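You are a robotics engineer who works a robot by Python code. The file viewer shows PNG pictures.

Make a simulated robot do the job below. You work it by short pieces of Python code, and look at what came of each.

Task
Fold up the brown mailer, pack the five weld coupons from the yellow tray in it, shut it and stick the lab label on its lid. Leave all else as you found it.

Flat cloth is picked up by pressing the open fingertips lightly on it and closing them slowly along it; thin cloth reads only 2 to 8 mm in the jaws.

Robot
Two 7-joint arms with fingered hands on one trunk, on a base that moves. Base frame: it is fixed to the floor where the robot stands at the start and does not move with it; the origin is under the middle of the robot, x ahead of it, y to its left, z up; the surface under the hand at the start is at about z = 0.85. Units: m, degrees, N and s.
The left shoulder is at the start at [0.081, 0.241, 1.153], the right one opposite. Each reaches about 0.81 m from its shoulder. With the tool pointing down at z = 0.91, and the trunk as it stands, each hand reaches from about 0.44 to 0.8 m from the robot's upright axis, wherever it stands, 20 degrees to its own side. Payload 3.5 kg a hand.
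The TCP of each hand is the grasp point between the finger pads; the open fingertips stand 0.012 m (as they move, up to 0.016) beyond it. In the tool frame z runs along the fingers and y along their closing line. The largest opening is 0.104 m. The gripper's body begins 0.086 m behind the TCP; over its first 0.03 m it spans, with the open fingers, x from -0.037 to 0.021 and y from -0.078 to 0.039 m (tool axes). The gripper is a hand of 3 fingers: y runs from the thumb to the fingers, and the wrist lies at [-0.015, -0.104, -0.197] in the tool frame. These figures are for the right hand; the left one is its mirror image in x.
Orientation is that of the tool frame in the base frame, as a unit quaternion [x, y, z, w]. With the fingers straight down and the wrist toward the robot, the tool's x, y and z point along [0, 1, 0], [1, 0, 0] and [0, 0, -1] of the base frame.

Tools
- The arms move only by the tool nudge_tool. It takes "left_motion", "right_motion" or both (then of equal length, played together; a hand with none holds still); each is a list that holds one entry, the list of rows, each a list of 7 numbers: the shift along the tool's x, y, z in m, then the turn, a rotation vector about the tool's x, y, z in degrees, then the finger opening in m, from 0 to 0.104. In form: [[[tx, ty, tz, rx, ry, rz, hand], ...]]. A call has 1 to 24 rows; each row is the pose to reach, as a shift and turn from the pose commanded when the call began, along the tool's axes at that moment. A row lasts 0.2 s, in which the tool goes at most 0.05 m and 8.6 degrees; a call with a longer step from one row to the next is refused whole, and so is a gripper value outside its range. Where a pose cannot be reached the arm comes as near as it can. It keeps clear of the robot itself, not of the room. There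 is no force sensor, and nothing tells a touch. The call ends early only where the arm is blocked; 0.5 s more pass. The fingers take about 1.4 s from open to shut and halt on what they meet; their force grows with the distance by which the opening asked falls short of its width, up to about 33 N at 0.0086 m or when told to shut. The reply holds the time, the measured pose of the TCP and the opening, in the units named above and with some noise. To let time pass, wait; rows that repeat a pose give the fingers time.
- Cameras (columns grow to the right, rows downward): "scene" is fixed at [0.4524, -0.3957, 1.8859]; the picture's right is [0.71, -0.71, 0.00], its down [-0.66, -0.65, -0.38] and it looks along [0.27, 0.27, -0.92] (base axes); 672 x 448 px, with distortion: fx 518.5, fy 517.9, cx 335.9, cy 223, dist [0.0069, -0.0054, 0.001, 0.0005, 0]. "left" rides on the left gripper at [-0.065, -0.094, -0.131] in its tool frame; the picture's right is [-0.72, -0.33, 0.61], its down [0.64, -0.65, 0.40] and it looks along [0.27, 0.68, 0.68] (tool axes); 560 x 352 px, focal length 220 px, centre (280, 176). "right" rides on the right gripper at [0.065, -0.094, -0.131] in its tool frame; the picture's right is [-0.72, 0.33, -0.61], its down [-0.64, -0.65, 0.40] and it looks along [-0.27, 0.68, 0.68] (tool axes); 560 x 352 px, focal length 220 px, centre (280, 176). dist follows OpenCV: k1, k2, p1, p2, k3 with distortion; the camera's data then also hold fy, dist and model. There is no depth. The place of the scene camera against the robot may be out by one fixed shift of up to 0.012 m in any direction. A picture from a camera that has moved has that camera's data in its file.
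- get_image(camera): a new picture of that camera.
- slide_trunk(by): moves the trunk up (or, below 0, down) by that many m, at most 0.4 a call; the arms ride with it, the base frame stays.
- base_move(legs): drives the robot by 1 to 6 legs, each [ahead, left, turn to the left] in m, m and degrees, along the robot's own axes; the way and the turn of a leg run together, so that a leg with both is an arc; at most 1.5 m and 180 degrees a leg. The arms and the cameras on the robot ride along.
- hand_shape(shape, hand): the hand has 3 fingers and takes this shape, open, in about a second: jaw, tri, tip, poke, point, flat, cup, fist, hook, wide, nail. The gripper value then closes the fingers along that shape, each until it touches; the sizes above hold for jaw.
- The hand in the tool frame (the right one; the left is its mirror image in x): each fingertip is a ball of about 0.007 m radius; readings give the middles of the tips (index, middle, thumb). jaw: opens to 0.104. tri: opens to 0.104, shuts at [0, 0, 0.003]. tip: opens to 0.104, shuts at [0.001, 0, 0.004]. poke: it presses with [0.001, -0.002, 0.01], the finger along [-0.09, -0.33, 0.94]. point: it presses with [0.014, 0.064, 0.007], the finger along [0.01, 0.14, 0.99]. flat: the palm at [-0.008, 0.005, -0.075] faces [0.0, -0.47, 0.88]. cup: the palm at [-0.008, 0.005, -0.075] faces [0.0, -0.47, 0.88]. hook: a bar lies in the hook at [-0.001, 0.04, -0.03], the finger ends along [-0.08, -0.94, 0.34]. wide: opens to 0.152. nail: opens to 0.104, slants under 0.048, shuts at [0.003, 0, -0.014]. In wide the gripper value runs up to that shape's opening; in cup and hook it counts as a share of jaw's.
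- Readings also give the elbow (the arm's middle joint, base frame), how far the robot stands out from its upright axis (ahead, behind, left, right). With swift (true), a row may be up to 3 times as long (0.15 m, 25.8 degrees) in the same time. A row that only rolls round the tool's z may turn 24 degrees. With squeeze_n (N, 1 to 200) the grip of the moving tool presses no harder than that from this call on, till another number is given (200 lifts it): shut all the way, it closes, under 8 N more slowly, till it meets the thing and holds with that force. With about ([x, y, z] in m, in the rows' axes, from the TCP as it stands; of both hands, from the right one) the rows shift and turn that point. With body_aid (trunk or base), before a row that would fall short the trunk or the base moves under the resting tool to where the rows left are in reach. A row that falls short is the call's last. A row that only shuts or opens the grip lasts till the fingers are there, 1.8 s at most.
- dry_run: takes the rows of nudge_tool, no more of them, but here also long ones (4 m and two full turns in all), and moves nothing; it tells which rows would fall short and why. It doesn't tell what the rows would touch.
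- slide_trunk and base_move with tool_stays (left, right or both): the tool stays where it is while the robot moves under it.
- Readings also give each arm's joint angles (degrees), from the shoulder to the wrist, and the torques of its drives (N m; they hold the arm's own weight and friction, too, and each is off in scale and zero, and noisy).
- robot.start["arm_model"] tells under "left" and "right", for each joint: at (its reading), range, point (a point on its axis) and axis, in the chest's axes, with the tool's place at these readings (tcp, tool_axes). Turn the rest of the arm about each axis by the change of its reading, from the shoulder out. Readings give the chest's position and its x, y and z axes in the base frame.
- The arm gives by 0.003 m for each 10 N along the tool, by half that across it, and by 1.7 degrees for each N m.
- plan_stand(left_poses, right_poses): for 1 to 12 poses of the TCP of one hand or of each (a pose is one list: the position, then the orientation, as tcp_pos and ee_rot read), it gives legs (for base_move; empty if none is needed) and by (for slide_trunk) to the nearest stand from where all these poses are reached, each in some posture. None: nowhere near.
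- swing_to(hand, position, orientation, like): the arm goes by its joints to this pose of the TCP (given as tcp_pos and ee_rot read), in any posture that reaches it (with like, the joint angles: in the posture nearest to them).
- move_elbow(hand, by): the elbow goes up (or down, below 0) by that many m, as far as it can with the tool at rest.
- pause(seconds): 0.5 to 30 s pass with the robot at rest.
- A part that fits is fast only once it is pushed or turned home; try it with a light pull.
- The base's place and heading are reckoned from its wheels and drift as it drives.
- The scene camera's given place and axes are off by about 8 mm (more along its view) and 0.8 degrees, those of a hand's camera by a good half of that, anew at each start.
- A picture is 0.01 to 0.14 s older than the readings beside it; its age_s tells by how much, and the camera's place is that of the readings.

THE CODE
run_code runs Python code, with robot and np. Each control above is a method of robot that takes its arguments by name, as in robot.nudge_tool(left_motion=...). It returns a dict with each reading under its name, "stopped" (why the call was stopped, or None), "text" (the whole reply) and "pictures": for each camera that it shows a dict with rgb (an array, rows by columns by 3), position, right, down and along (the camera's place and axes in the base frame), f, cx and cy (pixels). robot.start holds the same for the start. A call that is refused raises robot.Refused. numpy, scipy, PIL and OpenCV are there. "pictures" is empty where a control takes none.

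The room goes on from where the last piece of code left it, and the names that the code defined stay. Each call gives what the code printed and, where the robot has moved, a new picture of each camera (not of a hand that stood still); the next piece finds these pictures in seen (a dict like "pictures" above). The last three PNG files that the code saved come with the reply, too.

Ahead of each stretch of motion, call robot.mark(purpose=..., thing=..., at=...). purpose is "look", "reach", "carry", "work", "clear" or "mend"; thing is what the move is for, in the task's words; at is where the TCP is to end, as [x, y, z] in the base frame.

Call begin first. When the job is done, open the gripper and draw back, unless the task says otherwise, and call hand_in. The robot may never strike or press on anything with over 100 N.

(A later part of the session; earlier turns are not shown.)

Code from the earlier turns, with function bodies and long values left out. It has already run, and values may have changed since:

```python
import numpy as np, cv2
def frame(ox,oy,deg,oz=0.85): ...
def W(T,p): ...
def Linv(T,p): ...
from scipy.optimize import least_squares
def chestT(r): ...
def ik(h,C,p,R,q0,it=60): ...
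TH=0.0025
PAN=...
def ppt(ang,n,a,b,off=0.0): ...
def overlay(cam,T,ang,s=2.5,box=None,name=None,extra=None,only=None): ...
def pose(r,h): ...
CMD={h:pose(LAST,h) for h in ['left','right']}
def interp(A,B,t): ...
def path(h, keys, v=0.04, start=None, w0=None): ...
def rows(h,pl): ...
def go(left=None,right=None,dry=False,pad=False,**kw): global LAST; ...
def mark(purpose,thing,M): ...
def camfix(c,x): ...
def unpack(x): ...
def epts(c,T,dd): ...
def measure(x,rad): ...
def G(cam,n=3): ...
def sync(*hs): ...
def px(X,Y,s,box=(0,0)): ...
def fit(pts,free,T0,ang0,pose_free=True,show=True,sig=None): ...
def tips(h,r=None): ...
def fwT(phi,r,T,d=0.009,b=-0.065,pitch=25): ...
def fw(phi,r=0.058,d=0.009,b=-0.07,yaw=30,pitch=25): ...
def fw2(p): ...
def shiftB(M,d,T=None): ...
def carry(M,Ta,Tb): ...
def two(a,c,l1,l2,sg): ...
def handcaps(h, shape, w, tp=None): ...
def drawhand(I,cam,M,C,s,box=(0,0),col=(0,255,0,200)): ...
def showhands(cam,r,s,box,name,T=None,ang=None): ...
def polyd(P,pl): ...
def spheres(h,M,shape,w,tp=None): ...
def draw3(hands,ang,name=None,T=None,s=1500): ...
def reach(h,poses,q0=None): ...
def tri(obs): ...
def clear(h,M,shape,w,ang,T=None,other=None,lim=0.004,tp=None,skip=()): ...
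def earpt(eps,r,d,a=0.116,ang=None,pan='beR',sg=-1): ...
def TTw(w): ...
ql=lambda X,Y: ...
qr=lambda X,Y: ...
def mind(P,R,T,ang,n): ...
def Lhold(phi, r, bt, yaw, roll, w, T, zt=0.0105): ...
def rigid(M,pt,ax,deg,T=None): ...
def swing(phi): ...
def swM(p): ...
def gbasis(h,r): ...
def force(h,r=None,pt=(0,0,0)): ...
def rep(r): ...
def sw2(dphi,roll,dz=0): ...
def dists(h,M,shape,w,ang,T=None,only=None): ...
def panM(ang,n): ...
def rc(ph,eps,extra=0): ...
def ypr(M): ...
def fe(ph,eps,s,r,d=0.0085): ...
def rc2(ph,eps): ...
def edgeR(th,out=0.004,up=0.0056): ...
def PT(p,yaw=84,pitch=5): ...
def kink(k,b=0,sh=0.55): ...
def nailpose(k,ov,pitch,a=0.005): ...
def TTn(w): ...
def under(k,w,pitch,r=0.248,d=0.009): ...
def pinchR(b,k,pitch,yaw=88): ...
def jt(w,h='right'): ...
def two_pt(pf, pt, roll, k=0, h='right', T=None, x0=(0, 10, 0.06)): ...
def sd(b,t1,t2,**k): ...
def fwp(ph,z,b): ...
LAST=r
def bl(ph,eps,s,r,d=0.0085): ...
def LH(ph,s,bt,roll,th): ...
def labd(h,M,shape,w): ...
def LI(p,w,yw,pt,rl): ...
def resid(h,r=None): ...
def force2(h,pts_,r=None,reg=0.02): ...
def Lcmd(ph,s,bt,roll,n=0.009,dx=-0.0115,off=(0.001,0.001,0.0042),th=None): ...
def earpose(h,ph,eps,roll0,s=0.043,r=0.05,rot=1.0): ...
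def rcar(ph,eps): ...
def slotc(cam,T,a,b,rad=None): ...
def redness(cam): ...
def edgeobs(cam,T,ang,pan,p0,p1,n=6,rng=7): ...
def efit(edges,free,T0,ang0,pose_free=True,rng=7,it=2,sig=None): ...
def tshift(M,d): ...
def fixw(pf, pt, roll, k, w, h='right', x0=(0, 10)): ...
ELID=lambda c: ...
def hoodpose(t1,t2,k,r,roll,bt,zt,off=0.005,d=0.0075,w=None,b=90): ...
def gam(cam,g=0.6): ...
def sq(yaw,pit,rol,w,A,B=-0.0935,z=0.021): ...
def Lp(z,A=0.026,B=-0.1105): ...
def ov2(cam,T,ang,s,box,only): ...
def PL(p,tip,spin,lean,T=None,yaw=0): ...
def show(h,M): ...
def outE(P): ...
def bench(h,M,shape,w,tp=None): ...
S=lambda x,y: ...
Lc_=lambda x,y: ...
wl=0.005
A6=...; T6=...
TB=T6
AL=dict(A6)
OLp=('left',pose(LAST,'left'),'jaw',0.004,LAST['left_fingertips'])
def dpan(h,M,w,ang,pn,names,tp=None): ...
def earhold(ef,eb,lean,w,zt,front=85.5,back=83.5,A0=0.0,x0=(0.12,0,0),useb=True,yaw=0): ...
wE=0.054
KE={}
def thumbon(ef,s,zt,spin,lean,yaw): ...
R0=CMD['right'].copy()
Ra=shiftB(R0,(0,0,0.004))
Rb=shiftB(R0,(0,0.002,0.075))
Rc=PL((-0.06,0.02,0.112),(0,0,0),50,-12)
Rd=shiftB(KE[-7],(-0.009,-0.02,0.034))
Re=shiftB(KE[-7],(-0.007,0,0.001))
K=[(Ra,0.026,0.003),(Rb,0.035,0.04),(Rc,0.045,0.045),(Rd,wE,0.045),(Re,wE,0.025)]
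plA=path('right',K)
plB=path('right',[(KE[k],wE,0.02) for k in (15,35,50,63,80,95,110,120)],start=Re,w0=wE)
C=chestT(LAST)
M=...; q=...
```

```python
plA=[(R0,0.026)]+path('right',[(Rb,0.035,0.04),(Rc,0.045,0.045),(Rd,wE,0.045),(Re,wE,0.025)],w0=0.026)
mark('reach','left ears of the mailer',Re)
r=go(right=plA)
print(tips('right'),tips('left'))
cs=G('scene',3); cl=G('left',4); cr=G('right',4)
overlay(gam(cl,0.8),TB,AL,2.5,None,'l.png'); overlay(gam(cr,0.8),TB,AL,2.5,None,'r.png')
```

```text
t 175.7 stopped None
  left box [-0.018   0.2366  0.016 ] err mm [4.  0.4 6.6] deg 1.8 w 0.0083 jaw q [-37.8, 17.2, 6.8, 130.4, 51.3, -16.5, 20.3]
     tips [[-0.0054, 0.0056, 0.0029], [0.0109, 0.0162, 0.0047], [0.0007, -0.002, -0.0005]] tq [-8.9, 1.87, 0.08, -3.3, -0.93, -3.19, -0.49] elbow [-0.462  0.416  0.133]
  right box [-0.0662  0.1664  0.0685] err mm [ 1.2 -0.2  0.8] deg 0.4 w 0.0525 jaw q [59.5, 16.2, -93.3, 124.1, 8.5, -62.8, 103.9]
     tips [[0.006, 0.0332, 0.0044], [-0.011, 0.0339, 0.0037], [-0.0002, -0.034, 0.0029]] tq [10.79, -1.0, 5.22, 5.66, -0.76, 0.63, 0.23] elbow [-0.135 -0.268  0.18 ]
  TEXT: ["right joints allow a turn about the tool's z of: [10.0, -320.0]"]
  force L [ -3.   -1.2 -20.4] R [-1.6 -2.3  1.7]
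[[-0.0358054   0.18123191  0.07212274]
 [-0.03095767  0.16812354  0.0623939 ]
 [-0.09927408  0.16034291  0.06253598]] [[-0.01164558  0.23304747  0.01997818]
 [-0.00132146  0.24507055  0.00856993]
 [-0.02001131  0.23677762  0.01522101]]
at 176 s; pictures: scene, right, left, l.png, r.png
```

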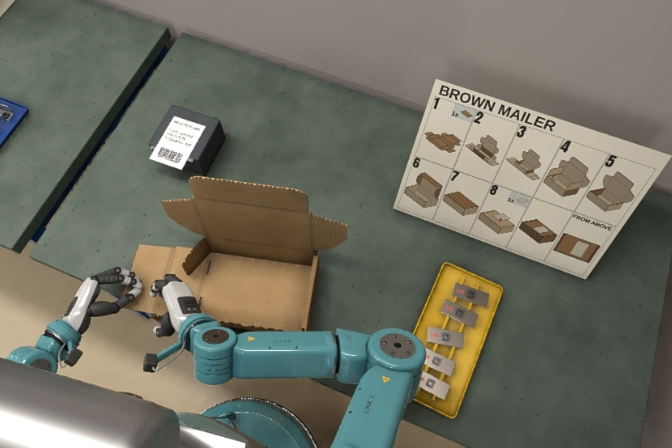

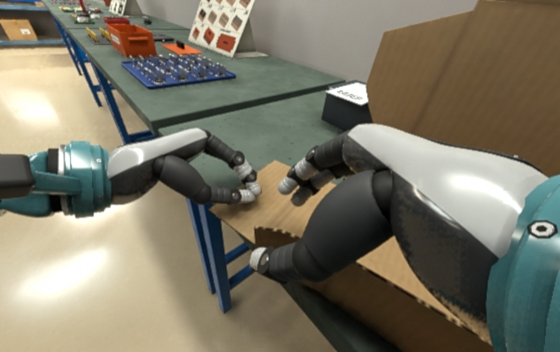

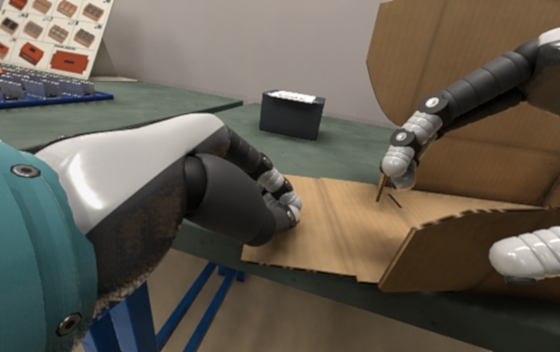

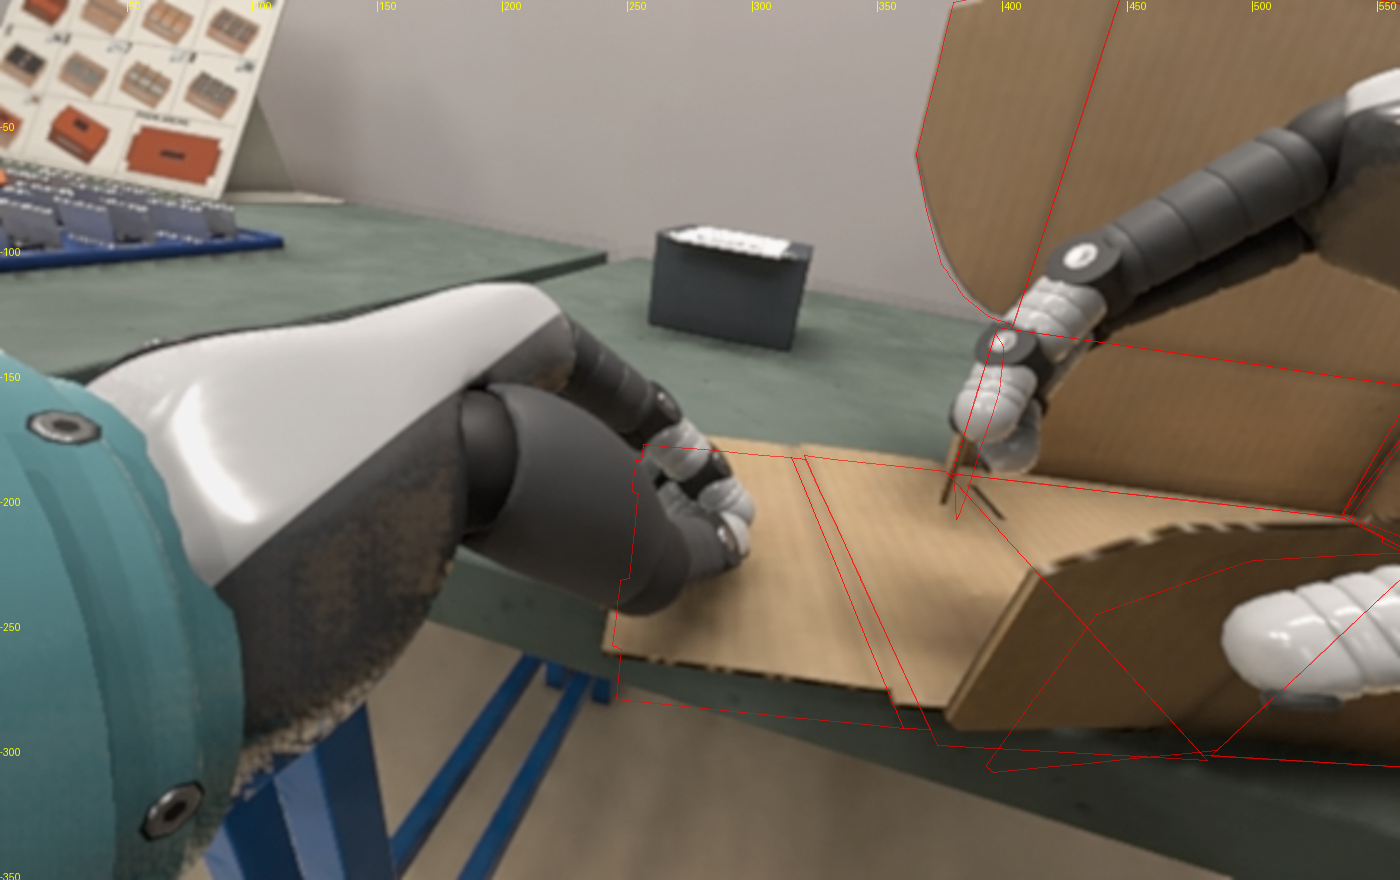

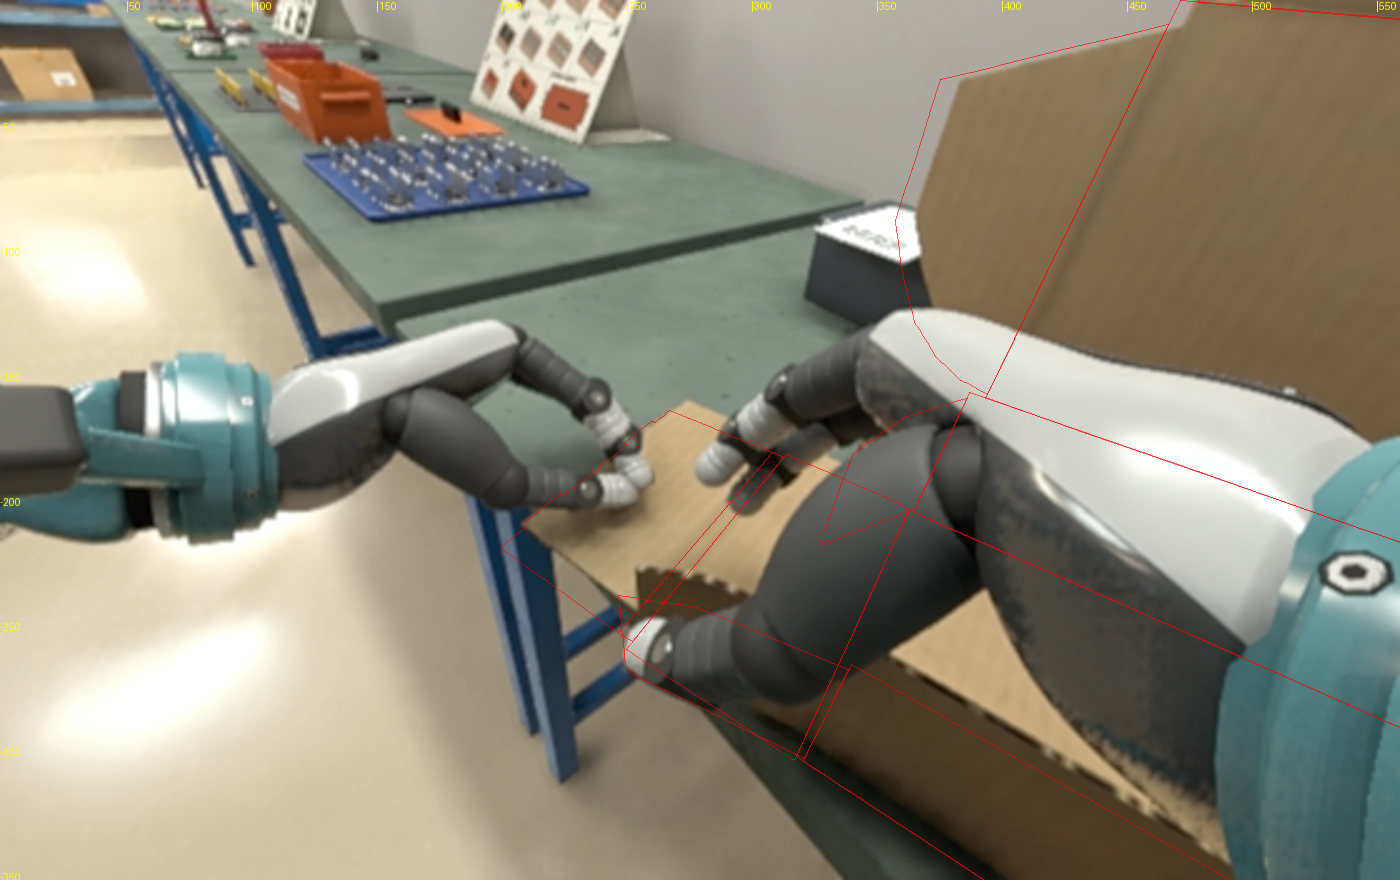

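```python
EDG=lambda cs,cl:[(cs,'inL',(0.0715,0.197),(0.0685,0.264)),(cs,'outL',(0.0755,0.165),(0.0755,0.186))]+ELID(cs)+[(cl,'inL',(-0.0715,0.197),(-0.0685,0.264)),(cl,'outL',(0.0755,0.14),(0.0755,0.186)),(cl,'duL',(0.21,0.169),(0.26,0.169))]
T7,A7=efit(EDG(cs,cl),[],TB@frame(0.0075,0.0005,-1.6,0),AL,rng=6,it=3)
print(np.round(outE(W(T7,[(-0.0685,0.266,0),(-0.074,0.1145,0)])),4),np.round(Linv(TB,T7[:3,3]),4))
M=shiftB(CMD['left'],(-0.011,0,0.002))
mark('carry','brown mailer, so that its left panel overhangs the bench edge',M)
r=go(left=path('left',[(M,wl,0.006)]))
cs=G('scene',3); cl=G('left',4); cr=G('right',4)
T8,A8=efit(EDG(cs,cl),[],T7@frame(-0.004,0,1.5,0),AL,rng=7,it=3)
print(np.round(outE(W(T8,[(-0.0685,0.266,0),(-0.074,0.1145,0)])),4),np.round(Linv(TB,T8[:3,3]),4))
overlay(gam(cl,0.8),T8,AL,2.5,None,'l.png'); overlay(cs,T8,AL,4,(90,150,370,370),'s.png')
```

```text
n 54 shift [-2.63 -1.76 -0.45] {} rms 0.24
[ 0.0189 -0.0147] [ 0.0048 -0.0012  0.    ]
t 176.6 stopped None
  left box [-0.0283  0.2373  0.0167] err mm [4.8 1.  5.3] deg 1.4 w 0.0067 jaw q [-40.3, 17.5, 6.7, 131.7, 51.5, -15.3, 19.9]
     tips [[-0.0054, 0.0056, 0.0029], [0.0105, 0.0158, 0.0045], [0.0006, -0.003, 0.0004]] tq [-7.85, 1.31, 0.11, -1.04, -0.63, -2.51, -0.33] elbow [-0.47   0.416  0.145]
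  right box [-0.0663  0.1671  0.0686] err mm [1.1 0.5 0.9] deg 0.5 w 0.0525 jaw q [59.5, 16.1, -93.3, 124.1, 8.4, -63.0, 103.9]
     tips [[0.006, 0.0332, 0.0044], [-0.011, 0.0339, 0.0037], [-0.0002, -0.034, 0.0029]] tq [10.85, -1.48, 5.12, 5.13, -0.72, 0.61, 0.22] elbow [-0.137 -0.266  0.177]
  TEXT: ["left joints allow a turn about the tool's z of: [270.0, -20.0]"]
  force L [ -2.5  -2.2 -16.1] R [-0.6 -0.6  0.2]
n 51 shift [-1.1   0.59  0.06] {} rms 0.37
[ 0.0305 -0.0072] [-0.0003 -0.0004  0.    ]
at 177 s; pictures: scene, left, l.png, s.png
```

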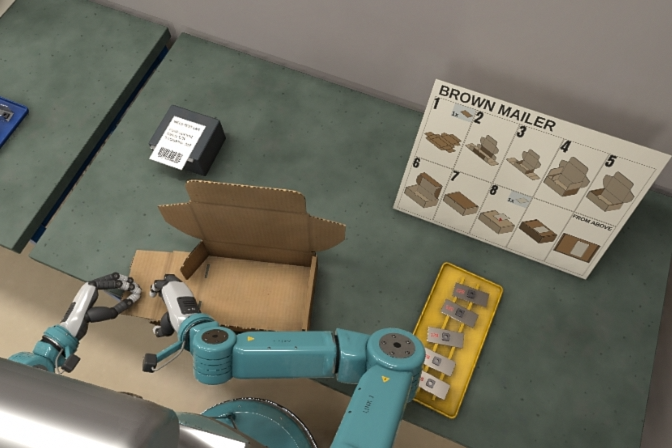

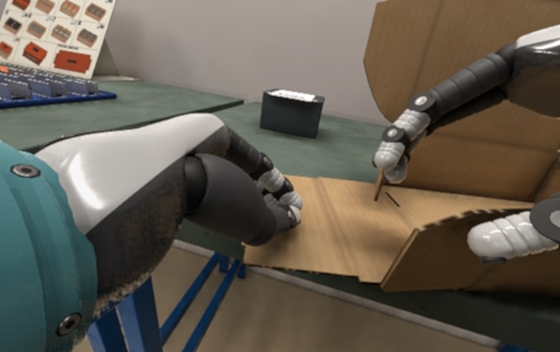

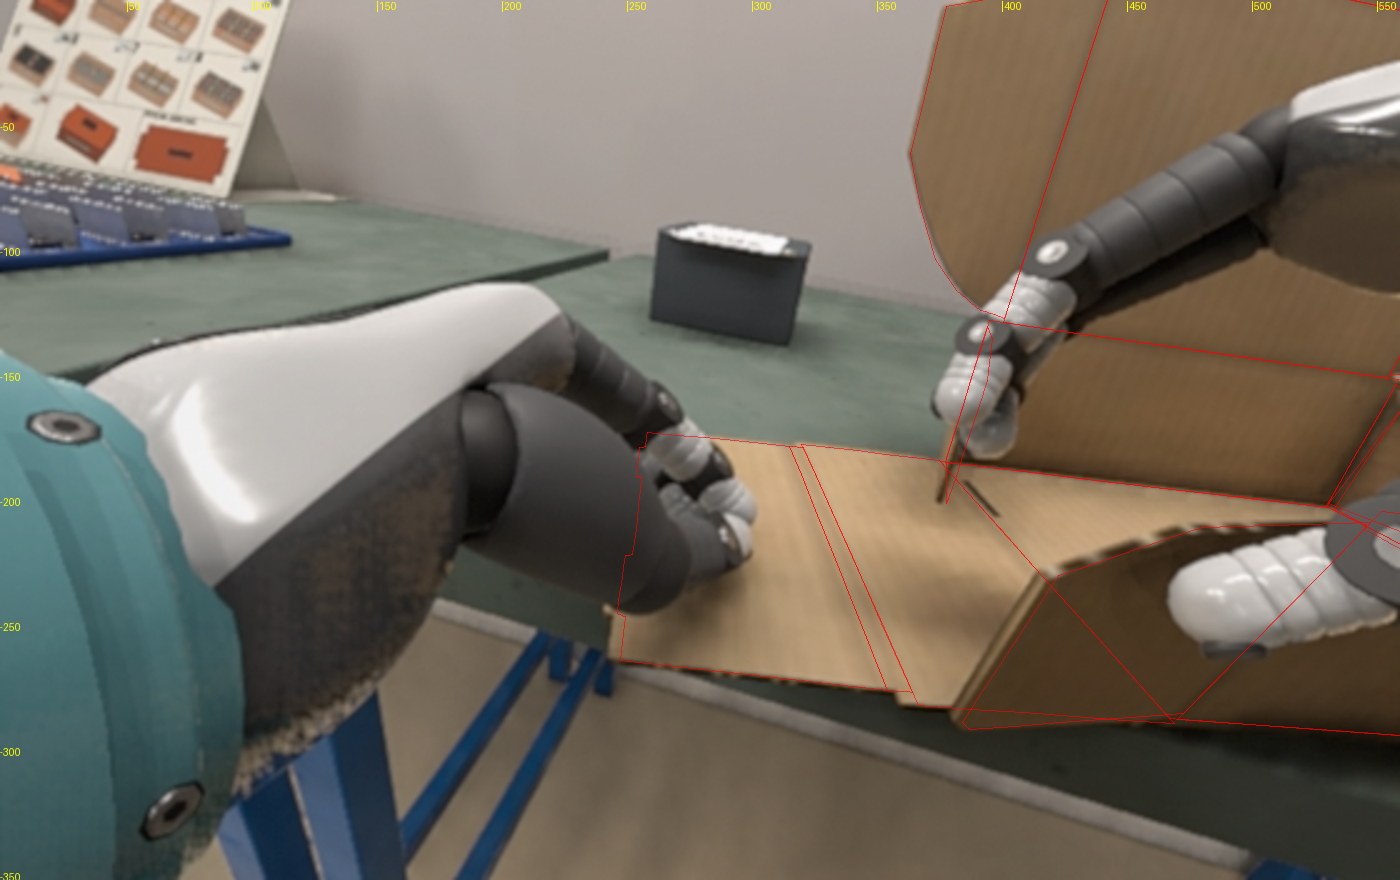

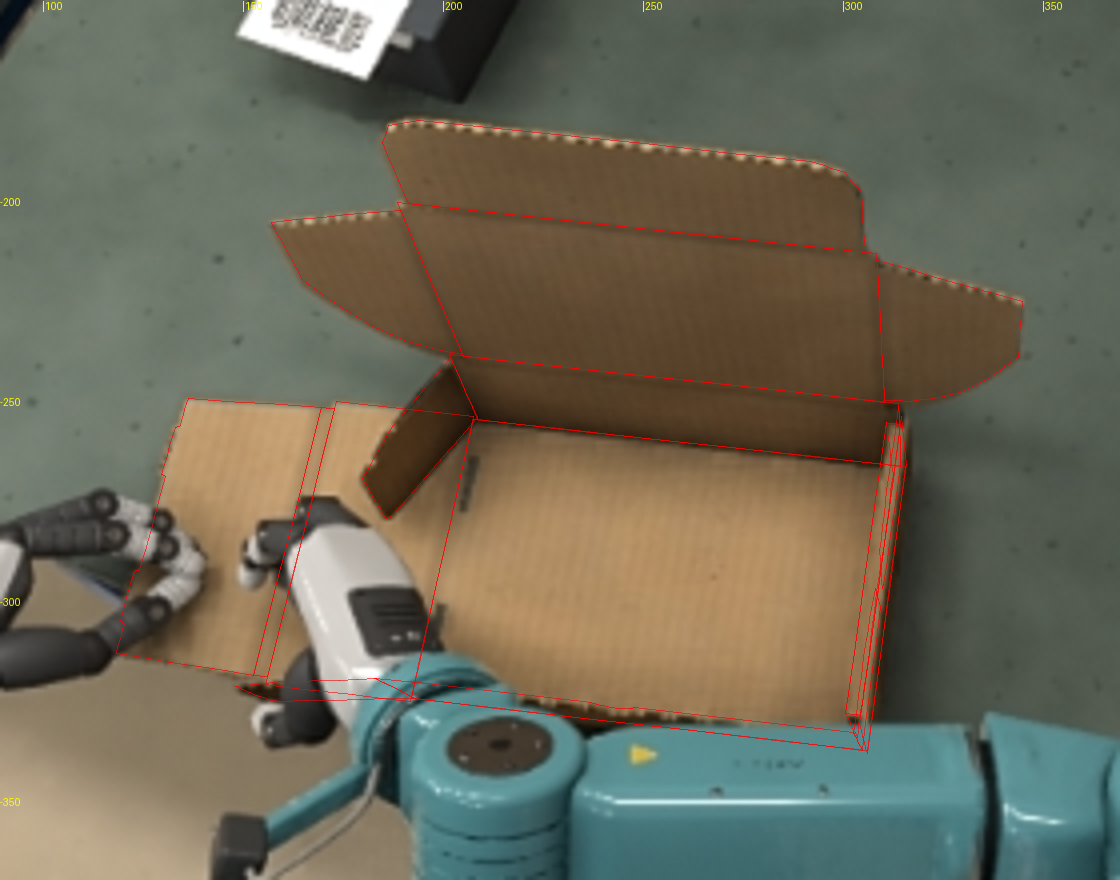

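```python
plB=path('right',[(shiftB(KE[k],(0,0,-0.001)),wE,0.017) for k in (15,35,50,63,80,95,110,120)])
mark('work','left ears of the mailer',plB[-1][0])
r=go(right=plB)
print(tips('right'),tips('left'))
cs=G('scene',3); cl=G('left',4); cr=G('right',4)
Ae=dict(AL,feL=120,beL=120,front=87,back=86)
overlay(gam(cl,0.8),TB,Ae,4,(230,60,560,330),'l.png'); overlay(gam(cr,0.8),TB,Ae,2.5,None,'r.png'); overlay(cs,TB,Ae,4,(90,150,370,370),'s.png')
```

```text
t 179.1 stopped None
  left box [-0.0307  0.2361  0.0182] err mm [ 2.3 -0.2  6.8] deg 1.1 w 0.0033 jaw q [-40.5, 17.3, 6.9, 131.9, 51.5, -15.9, 20.2]
     tips [[-0.0061, 0.0091, 0.0029], [0.0097, 0.007, 0.0014], [0.0004, -0.01, 0.0035]] tq [-7.68, 1.61, 1.54, -2.28, -1.01, -2.29, -0.55] elbow [-0.472  0.414  0.148]
  right box [0.003  0.1144 0.0745] err mm [4.  0.  3.3] deg 0.4 w 0.0527 jaw q [51.1, 26.4, -85.5, 121.7, -5.5, -52.4, 114.5]
     tips [[0.0057, 0.0343, 0.0043], [-0.0107, 0.0348, 0.0037], [-0.0002, -0.034, 0.0029]] tq [8.04, 1.17, 2.66, 3.69, -0.11, -0.24, -0.12] elbow [-0.182 -0.314  0.157]
  TEXT: ["right joints allow a turn about the tool's z of: [110.0, -330.0]"]
  force L [  0.7   0.6 -18.9] R [-1.8 -2.1 -5.9]
[[ 0.03680008  0.12028617  0.08167161]
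 [ 0.0389265   0.10902383  0.06991542]
 [-0.03007746  0.11756636  0.06678349]] [[-0.02109973  0.23318222  0.02345919]
 [-0.02387508  0.2432132   0.01129462]
 [-0.03851064  0.23054761  0.01359313]]
at 179 s; pictures: scene, right, left, l.png, r.png, s.png
```

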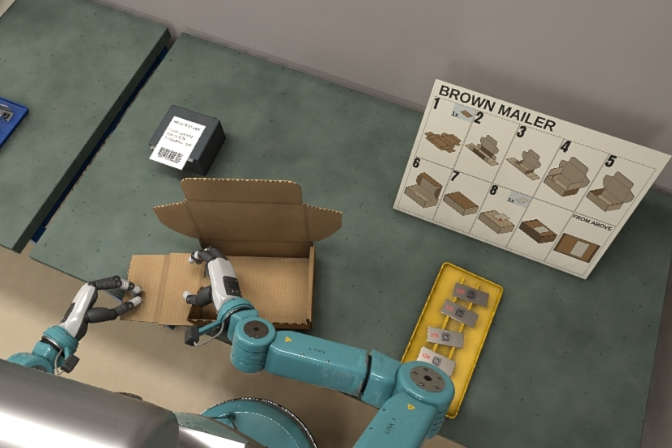

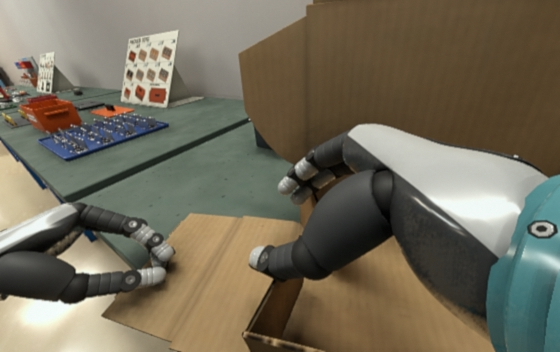

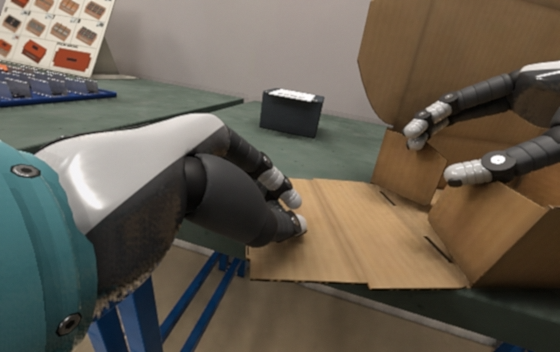

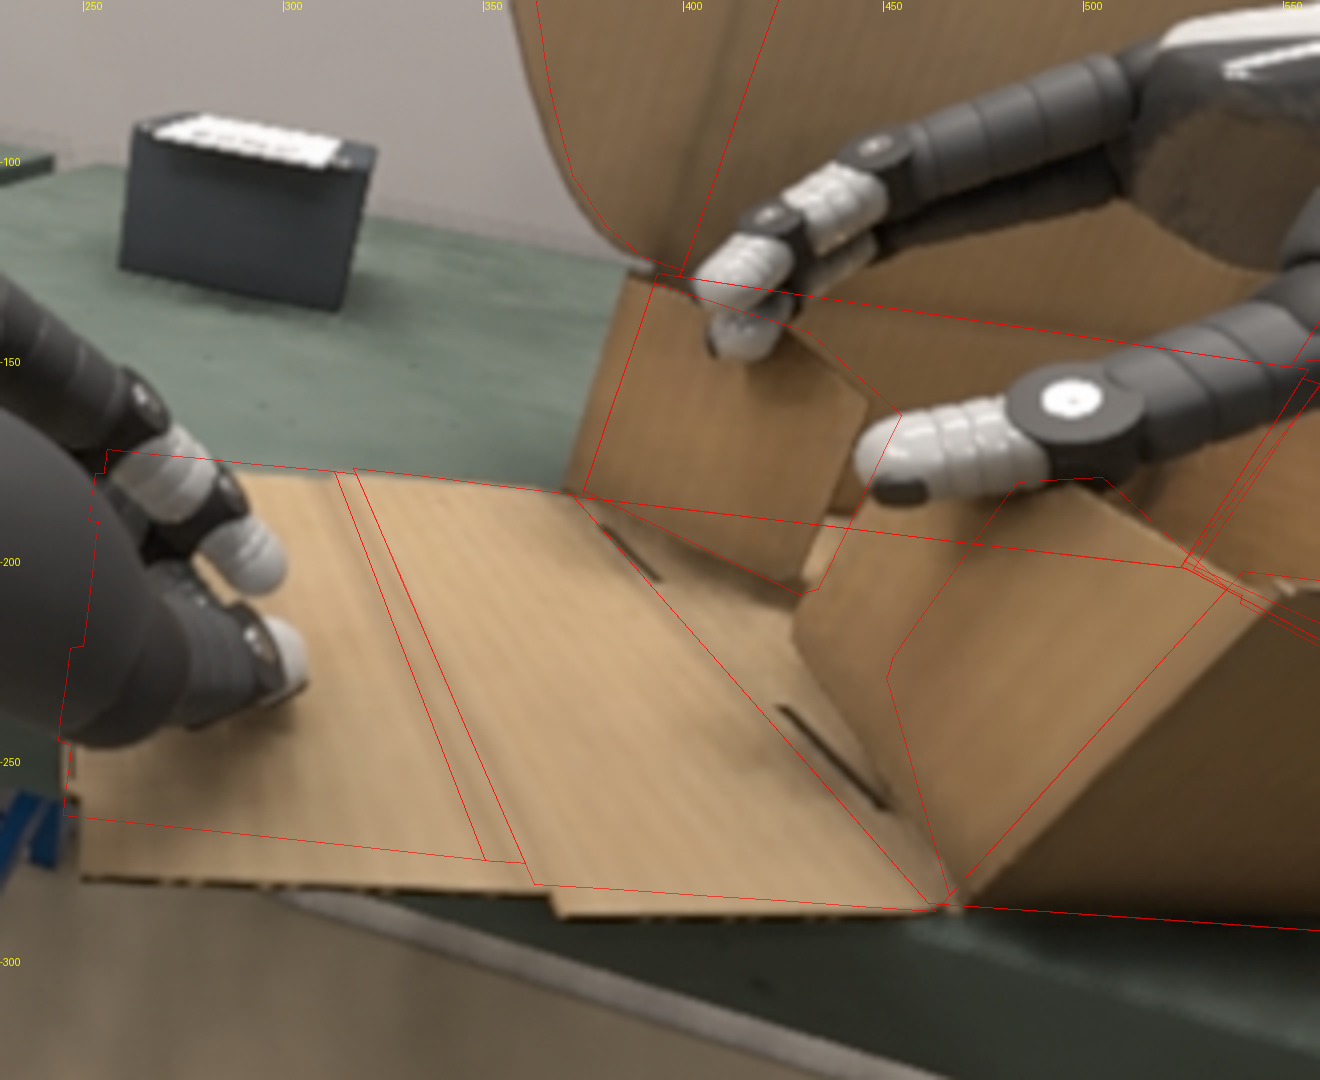

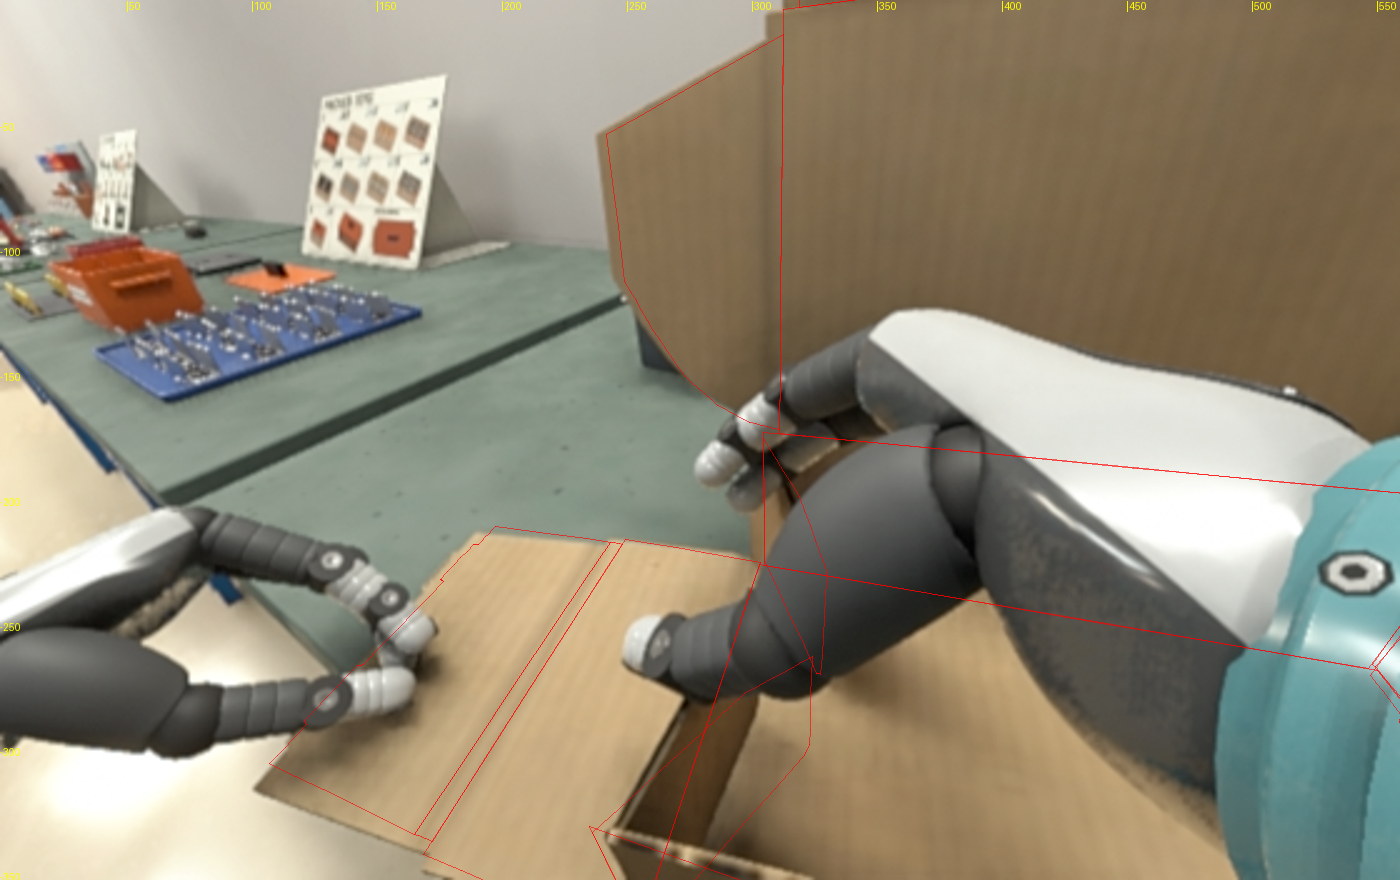

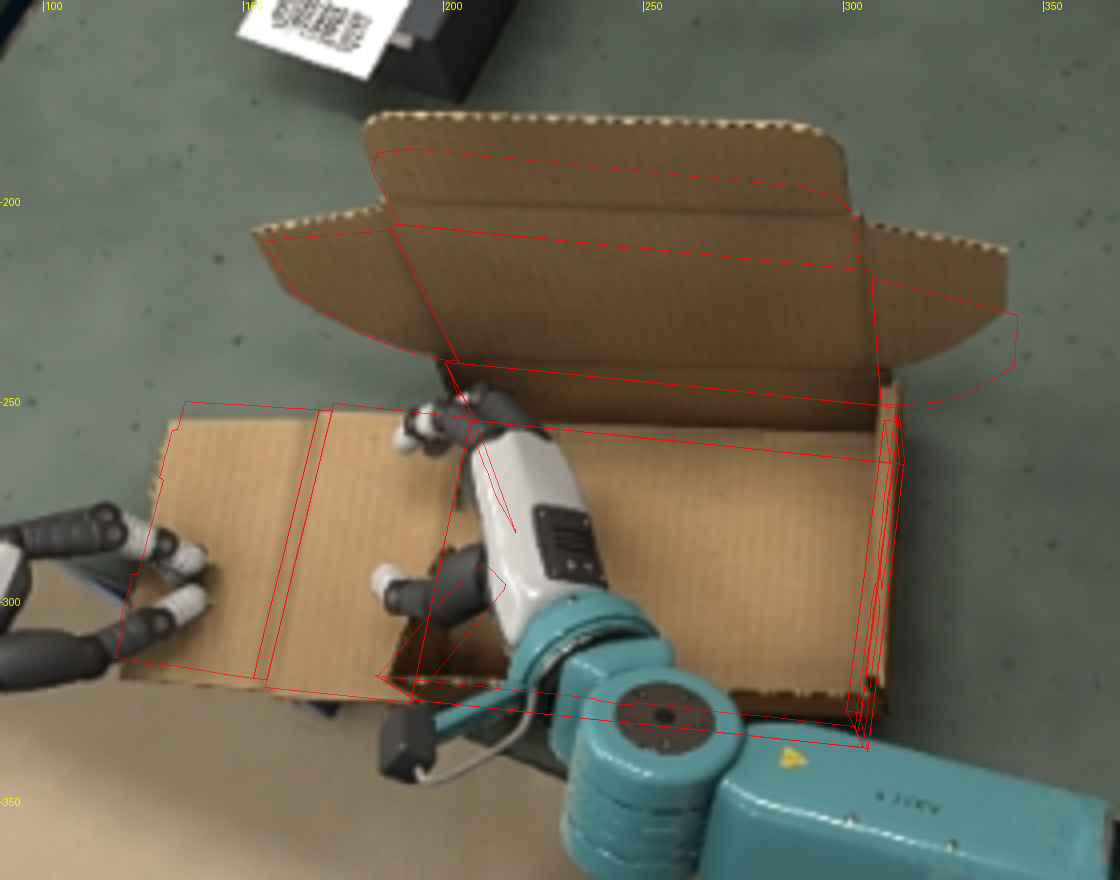

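```python
L4=lambda x,y:(230+x/4-0.375,60+y/4-0.375)
pts=[(cs,'inL',0.0685,0.266,S(168,421)),(cs,'inL',-0.0685,0.266,S(120,678)),(cs,'duL',0.262,0.169,S(252,232)),(cs,'duR',0.262,-0.169,S(1008,250)),
     (cl,'inL',-0.0685,0.266,L4(81,879)),(cl,'outL',-0.0755,0.188,L4(556,918)),(cl,'outL',-0.0755,0.1145,L4(945,915)),(cl,'outL',0.0755,0.1145,L4(562,492)),
     (cl,'beL',0.129,0.1825,L4(868,402)),(cl,'beL',0.078,0.1815,L4(797,593)),(cl,'feL',-0.078,0.1815,L4(795,635)),(cl,'feL',-0.129,0.1825,L4(826,516)),
     (cr,'front',-0.147,0.112,Lc_(610,836)),(cr,'inL',-0.0685,0.266,Lc_(255,790)),(cr,'duL',0.262,0.169,Lc_(597,134)),(cs,'front',-0.147,-0.112,S(876,692))]
T9,A9=fit(pts,['back','lid','front','beL','feL'],TB,Ae)
print(np.round(outE(W(T9,[(-0.0685,0.266,0),(-0.074,0.1145,0)])),4))
TB=T9; print(tips('right'),tips('left'))
overlay(gam(cl,0.8),TB,A9,4,(230,60,560,330),'l.png'); overlay(cs,TB,A9,4,(90,150,370,370),'s.png')
print(clear('right',pose(LAST,'right'),'jaw',wE,A9,lim=0.008,tp=LAST['right_fingertips']))
```

```text
shift [6.9 1.1 3.8] {'back': np.float64(84.1), 'lid': np.float64(-1.7), 'front': np.float64(87.3), 'beL': np.float64(113.1), 'feL': np.float64(100.9)} res [[0.6, -0.3], [-0.6, 0.2], [-0.3, -0.8], [-0.4, 1.7], [0.4, -1.7], [3.9, -0.9], [3.3, 0.0], [-1.5, 0.3], [1.0, 0.1], [-2.0, -1.3], [-3.7, 0.2], [15.8, -16.3], [-0.5, -1.4], [-2.0, 2.4], [0.2, 1.6], [-2.3, 0.7]]
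[ 0.0412 -0.0073]
[[ 0.0376176   0.11696397  0.08167161]
 [ 0.03900083  0.10558642  0.06991542]
 [-0.02929435  0.11863596  0.06678349]] [[-0.01275365  0.23341415  0.02345919]
 [-0.01486517  0.24360555  0.01129462]
 [-0.03029985  0.23192705  0.01359313]]
middle1|beL:-4 thumb2|feL:-4 thumb1|feL:-3 middle2|beL:-3
at 179 s; pictures: l.png, s.png
```

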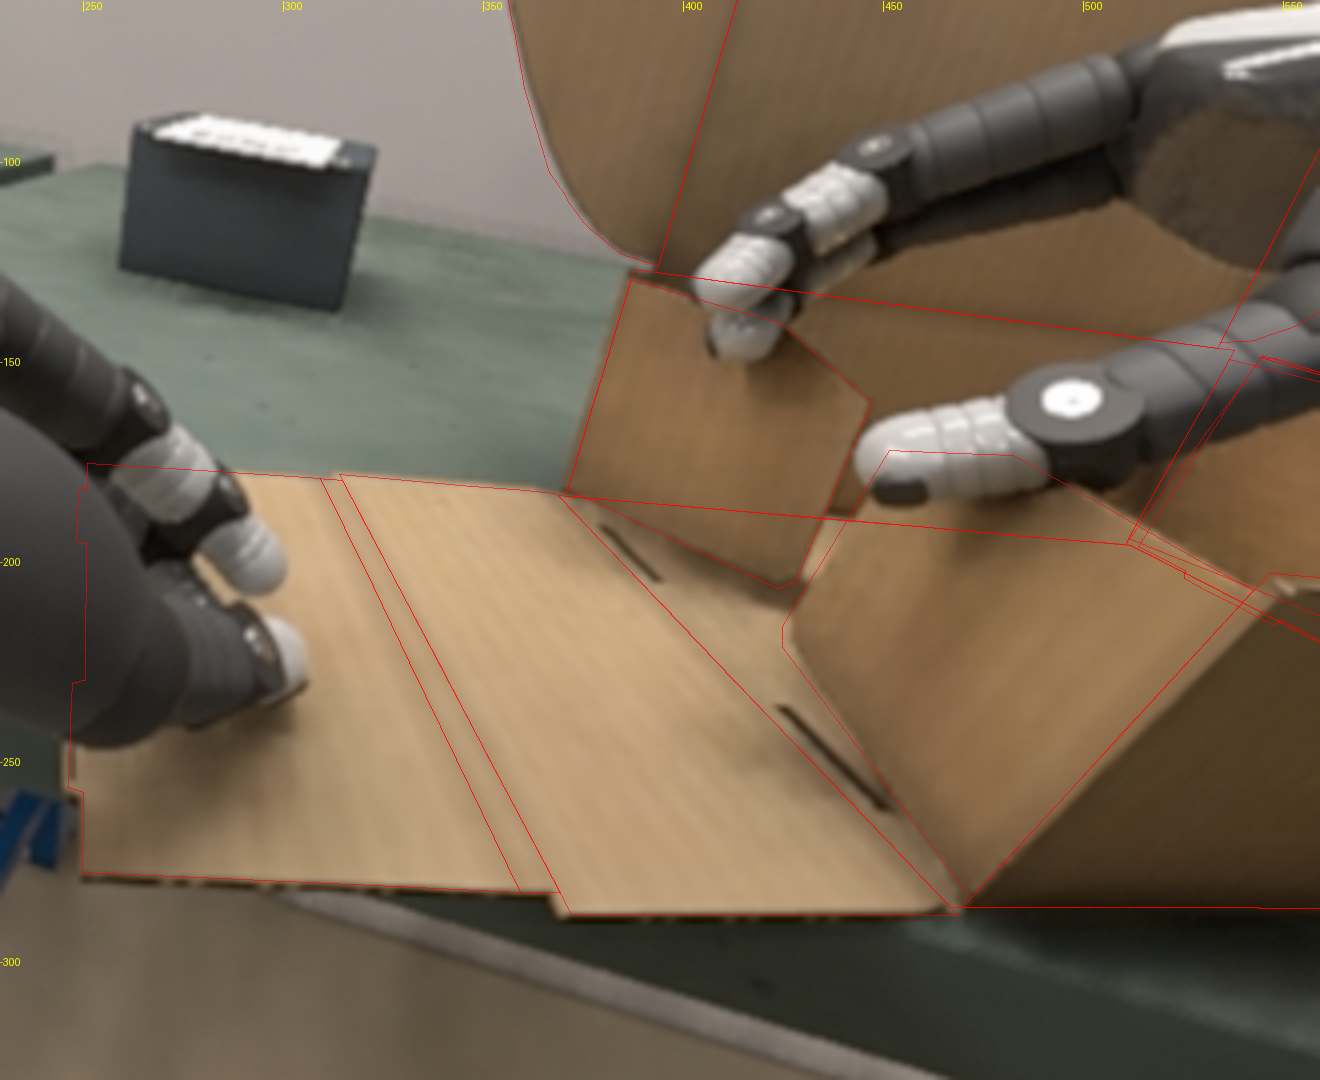

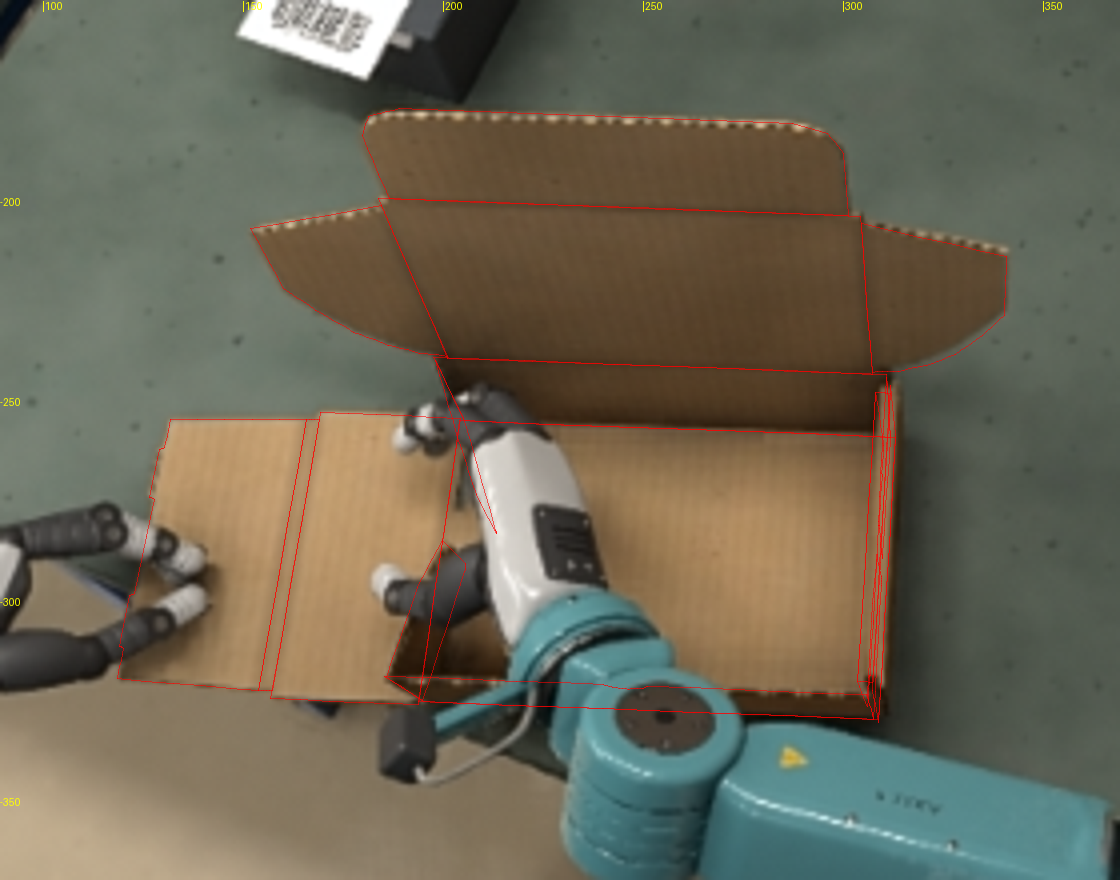

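```python
M=rigid(CMD['right'],(0.039,0.105,0.07),(0,0,1),4)
Ma=shiftB(M,(-0.002,-0.008,-0.001)); Mb=shiftB(M,(-0.002,-0.009,-0.009))
mark('work','left ears of the mailer',Mb)
r=go(right=[(interp(CMD['right'],Ma,0.5),wE),(Ma,wE),(interp(Ma,Mb,0.5),wE),(Mb,wE)])
print(tips('right'),tips('left'))
cs=G('scene',3); cl=G('left',4); cr=G('right',4)
Ae=dict(A9,feL=118,beL=125,front=89,back=88)
overlay(gam(cl,0.8),TB,Ae,4,(230,60,560,330),'l.png'); overlay(cs,TB,Ae,4,(90,150,370,370),'s.png')
```

```text
t 180.4 stopped None
  left box [-0.0244  0.2376  0.0185] err mm [0.  0.3 7.1] deg 1.0 w 0.0034 jaw q [-40.6, 17.3, 6.9, 132.0, 51.5, -15.9, 20.2]
     tips [[-0.0061, 0.0091, 0.0029], [0.011, 0.0077, 0.0032], [0.0004, -0.01, 0.0035]] tq [-7.29, 1.77, 1.75, -2.81, -1.12, -2.06, -0.56] elbow [-0.451  0.446  0.145]
  right box [-0.0011  0.101   0.0714] err mm [ 1.9 -0.8  9.2] deg 0.3 w 0.0536 jaw q [52.9, 30.4, -86.1, 121.4, -2.0, -44.8, 112.6]
     tips [[0.0057, 0.0343, 0.0043], [-0.0105, 0.0349, 0.0035], [0.0027, -0.0347, 0.0024]] tq [3.16, 3.07, -1.33, -1.77, 0.6, -1.87, -0.54] elbow [-0.213 -0.322  0.172]
  TEXT: ["right joints allow a turn about the tool's z of: [120.0, -320.0]"]
  force L [  3.8   0.3 -20.1] R [  4.4   4.1 -22.1]
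[[ 0.03269921  0.10704254  0.0784787 ]
 [ 0.03491164  0.09584467  0.06693951]
 [-0.03527623  0.10547498  0.06621116]] [[-0.01502193  0.23406544  0.02373891]
 [-0.01584949  0.243881    0.00968793]
 [-0.03259045  0.23258328  0.01391189]]
at 181 s; pictures: scene, right, l.png, s.png
```

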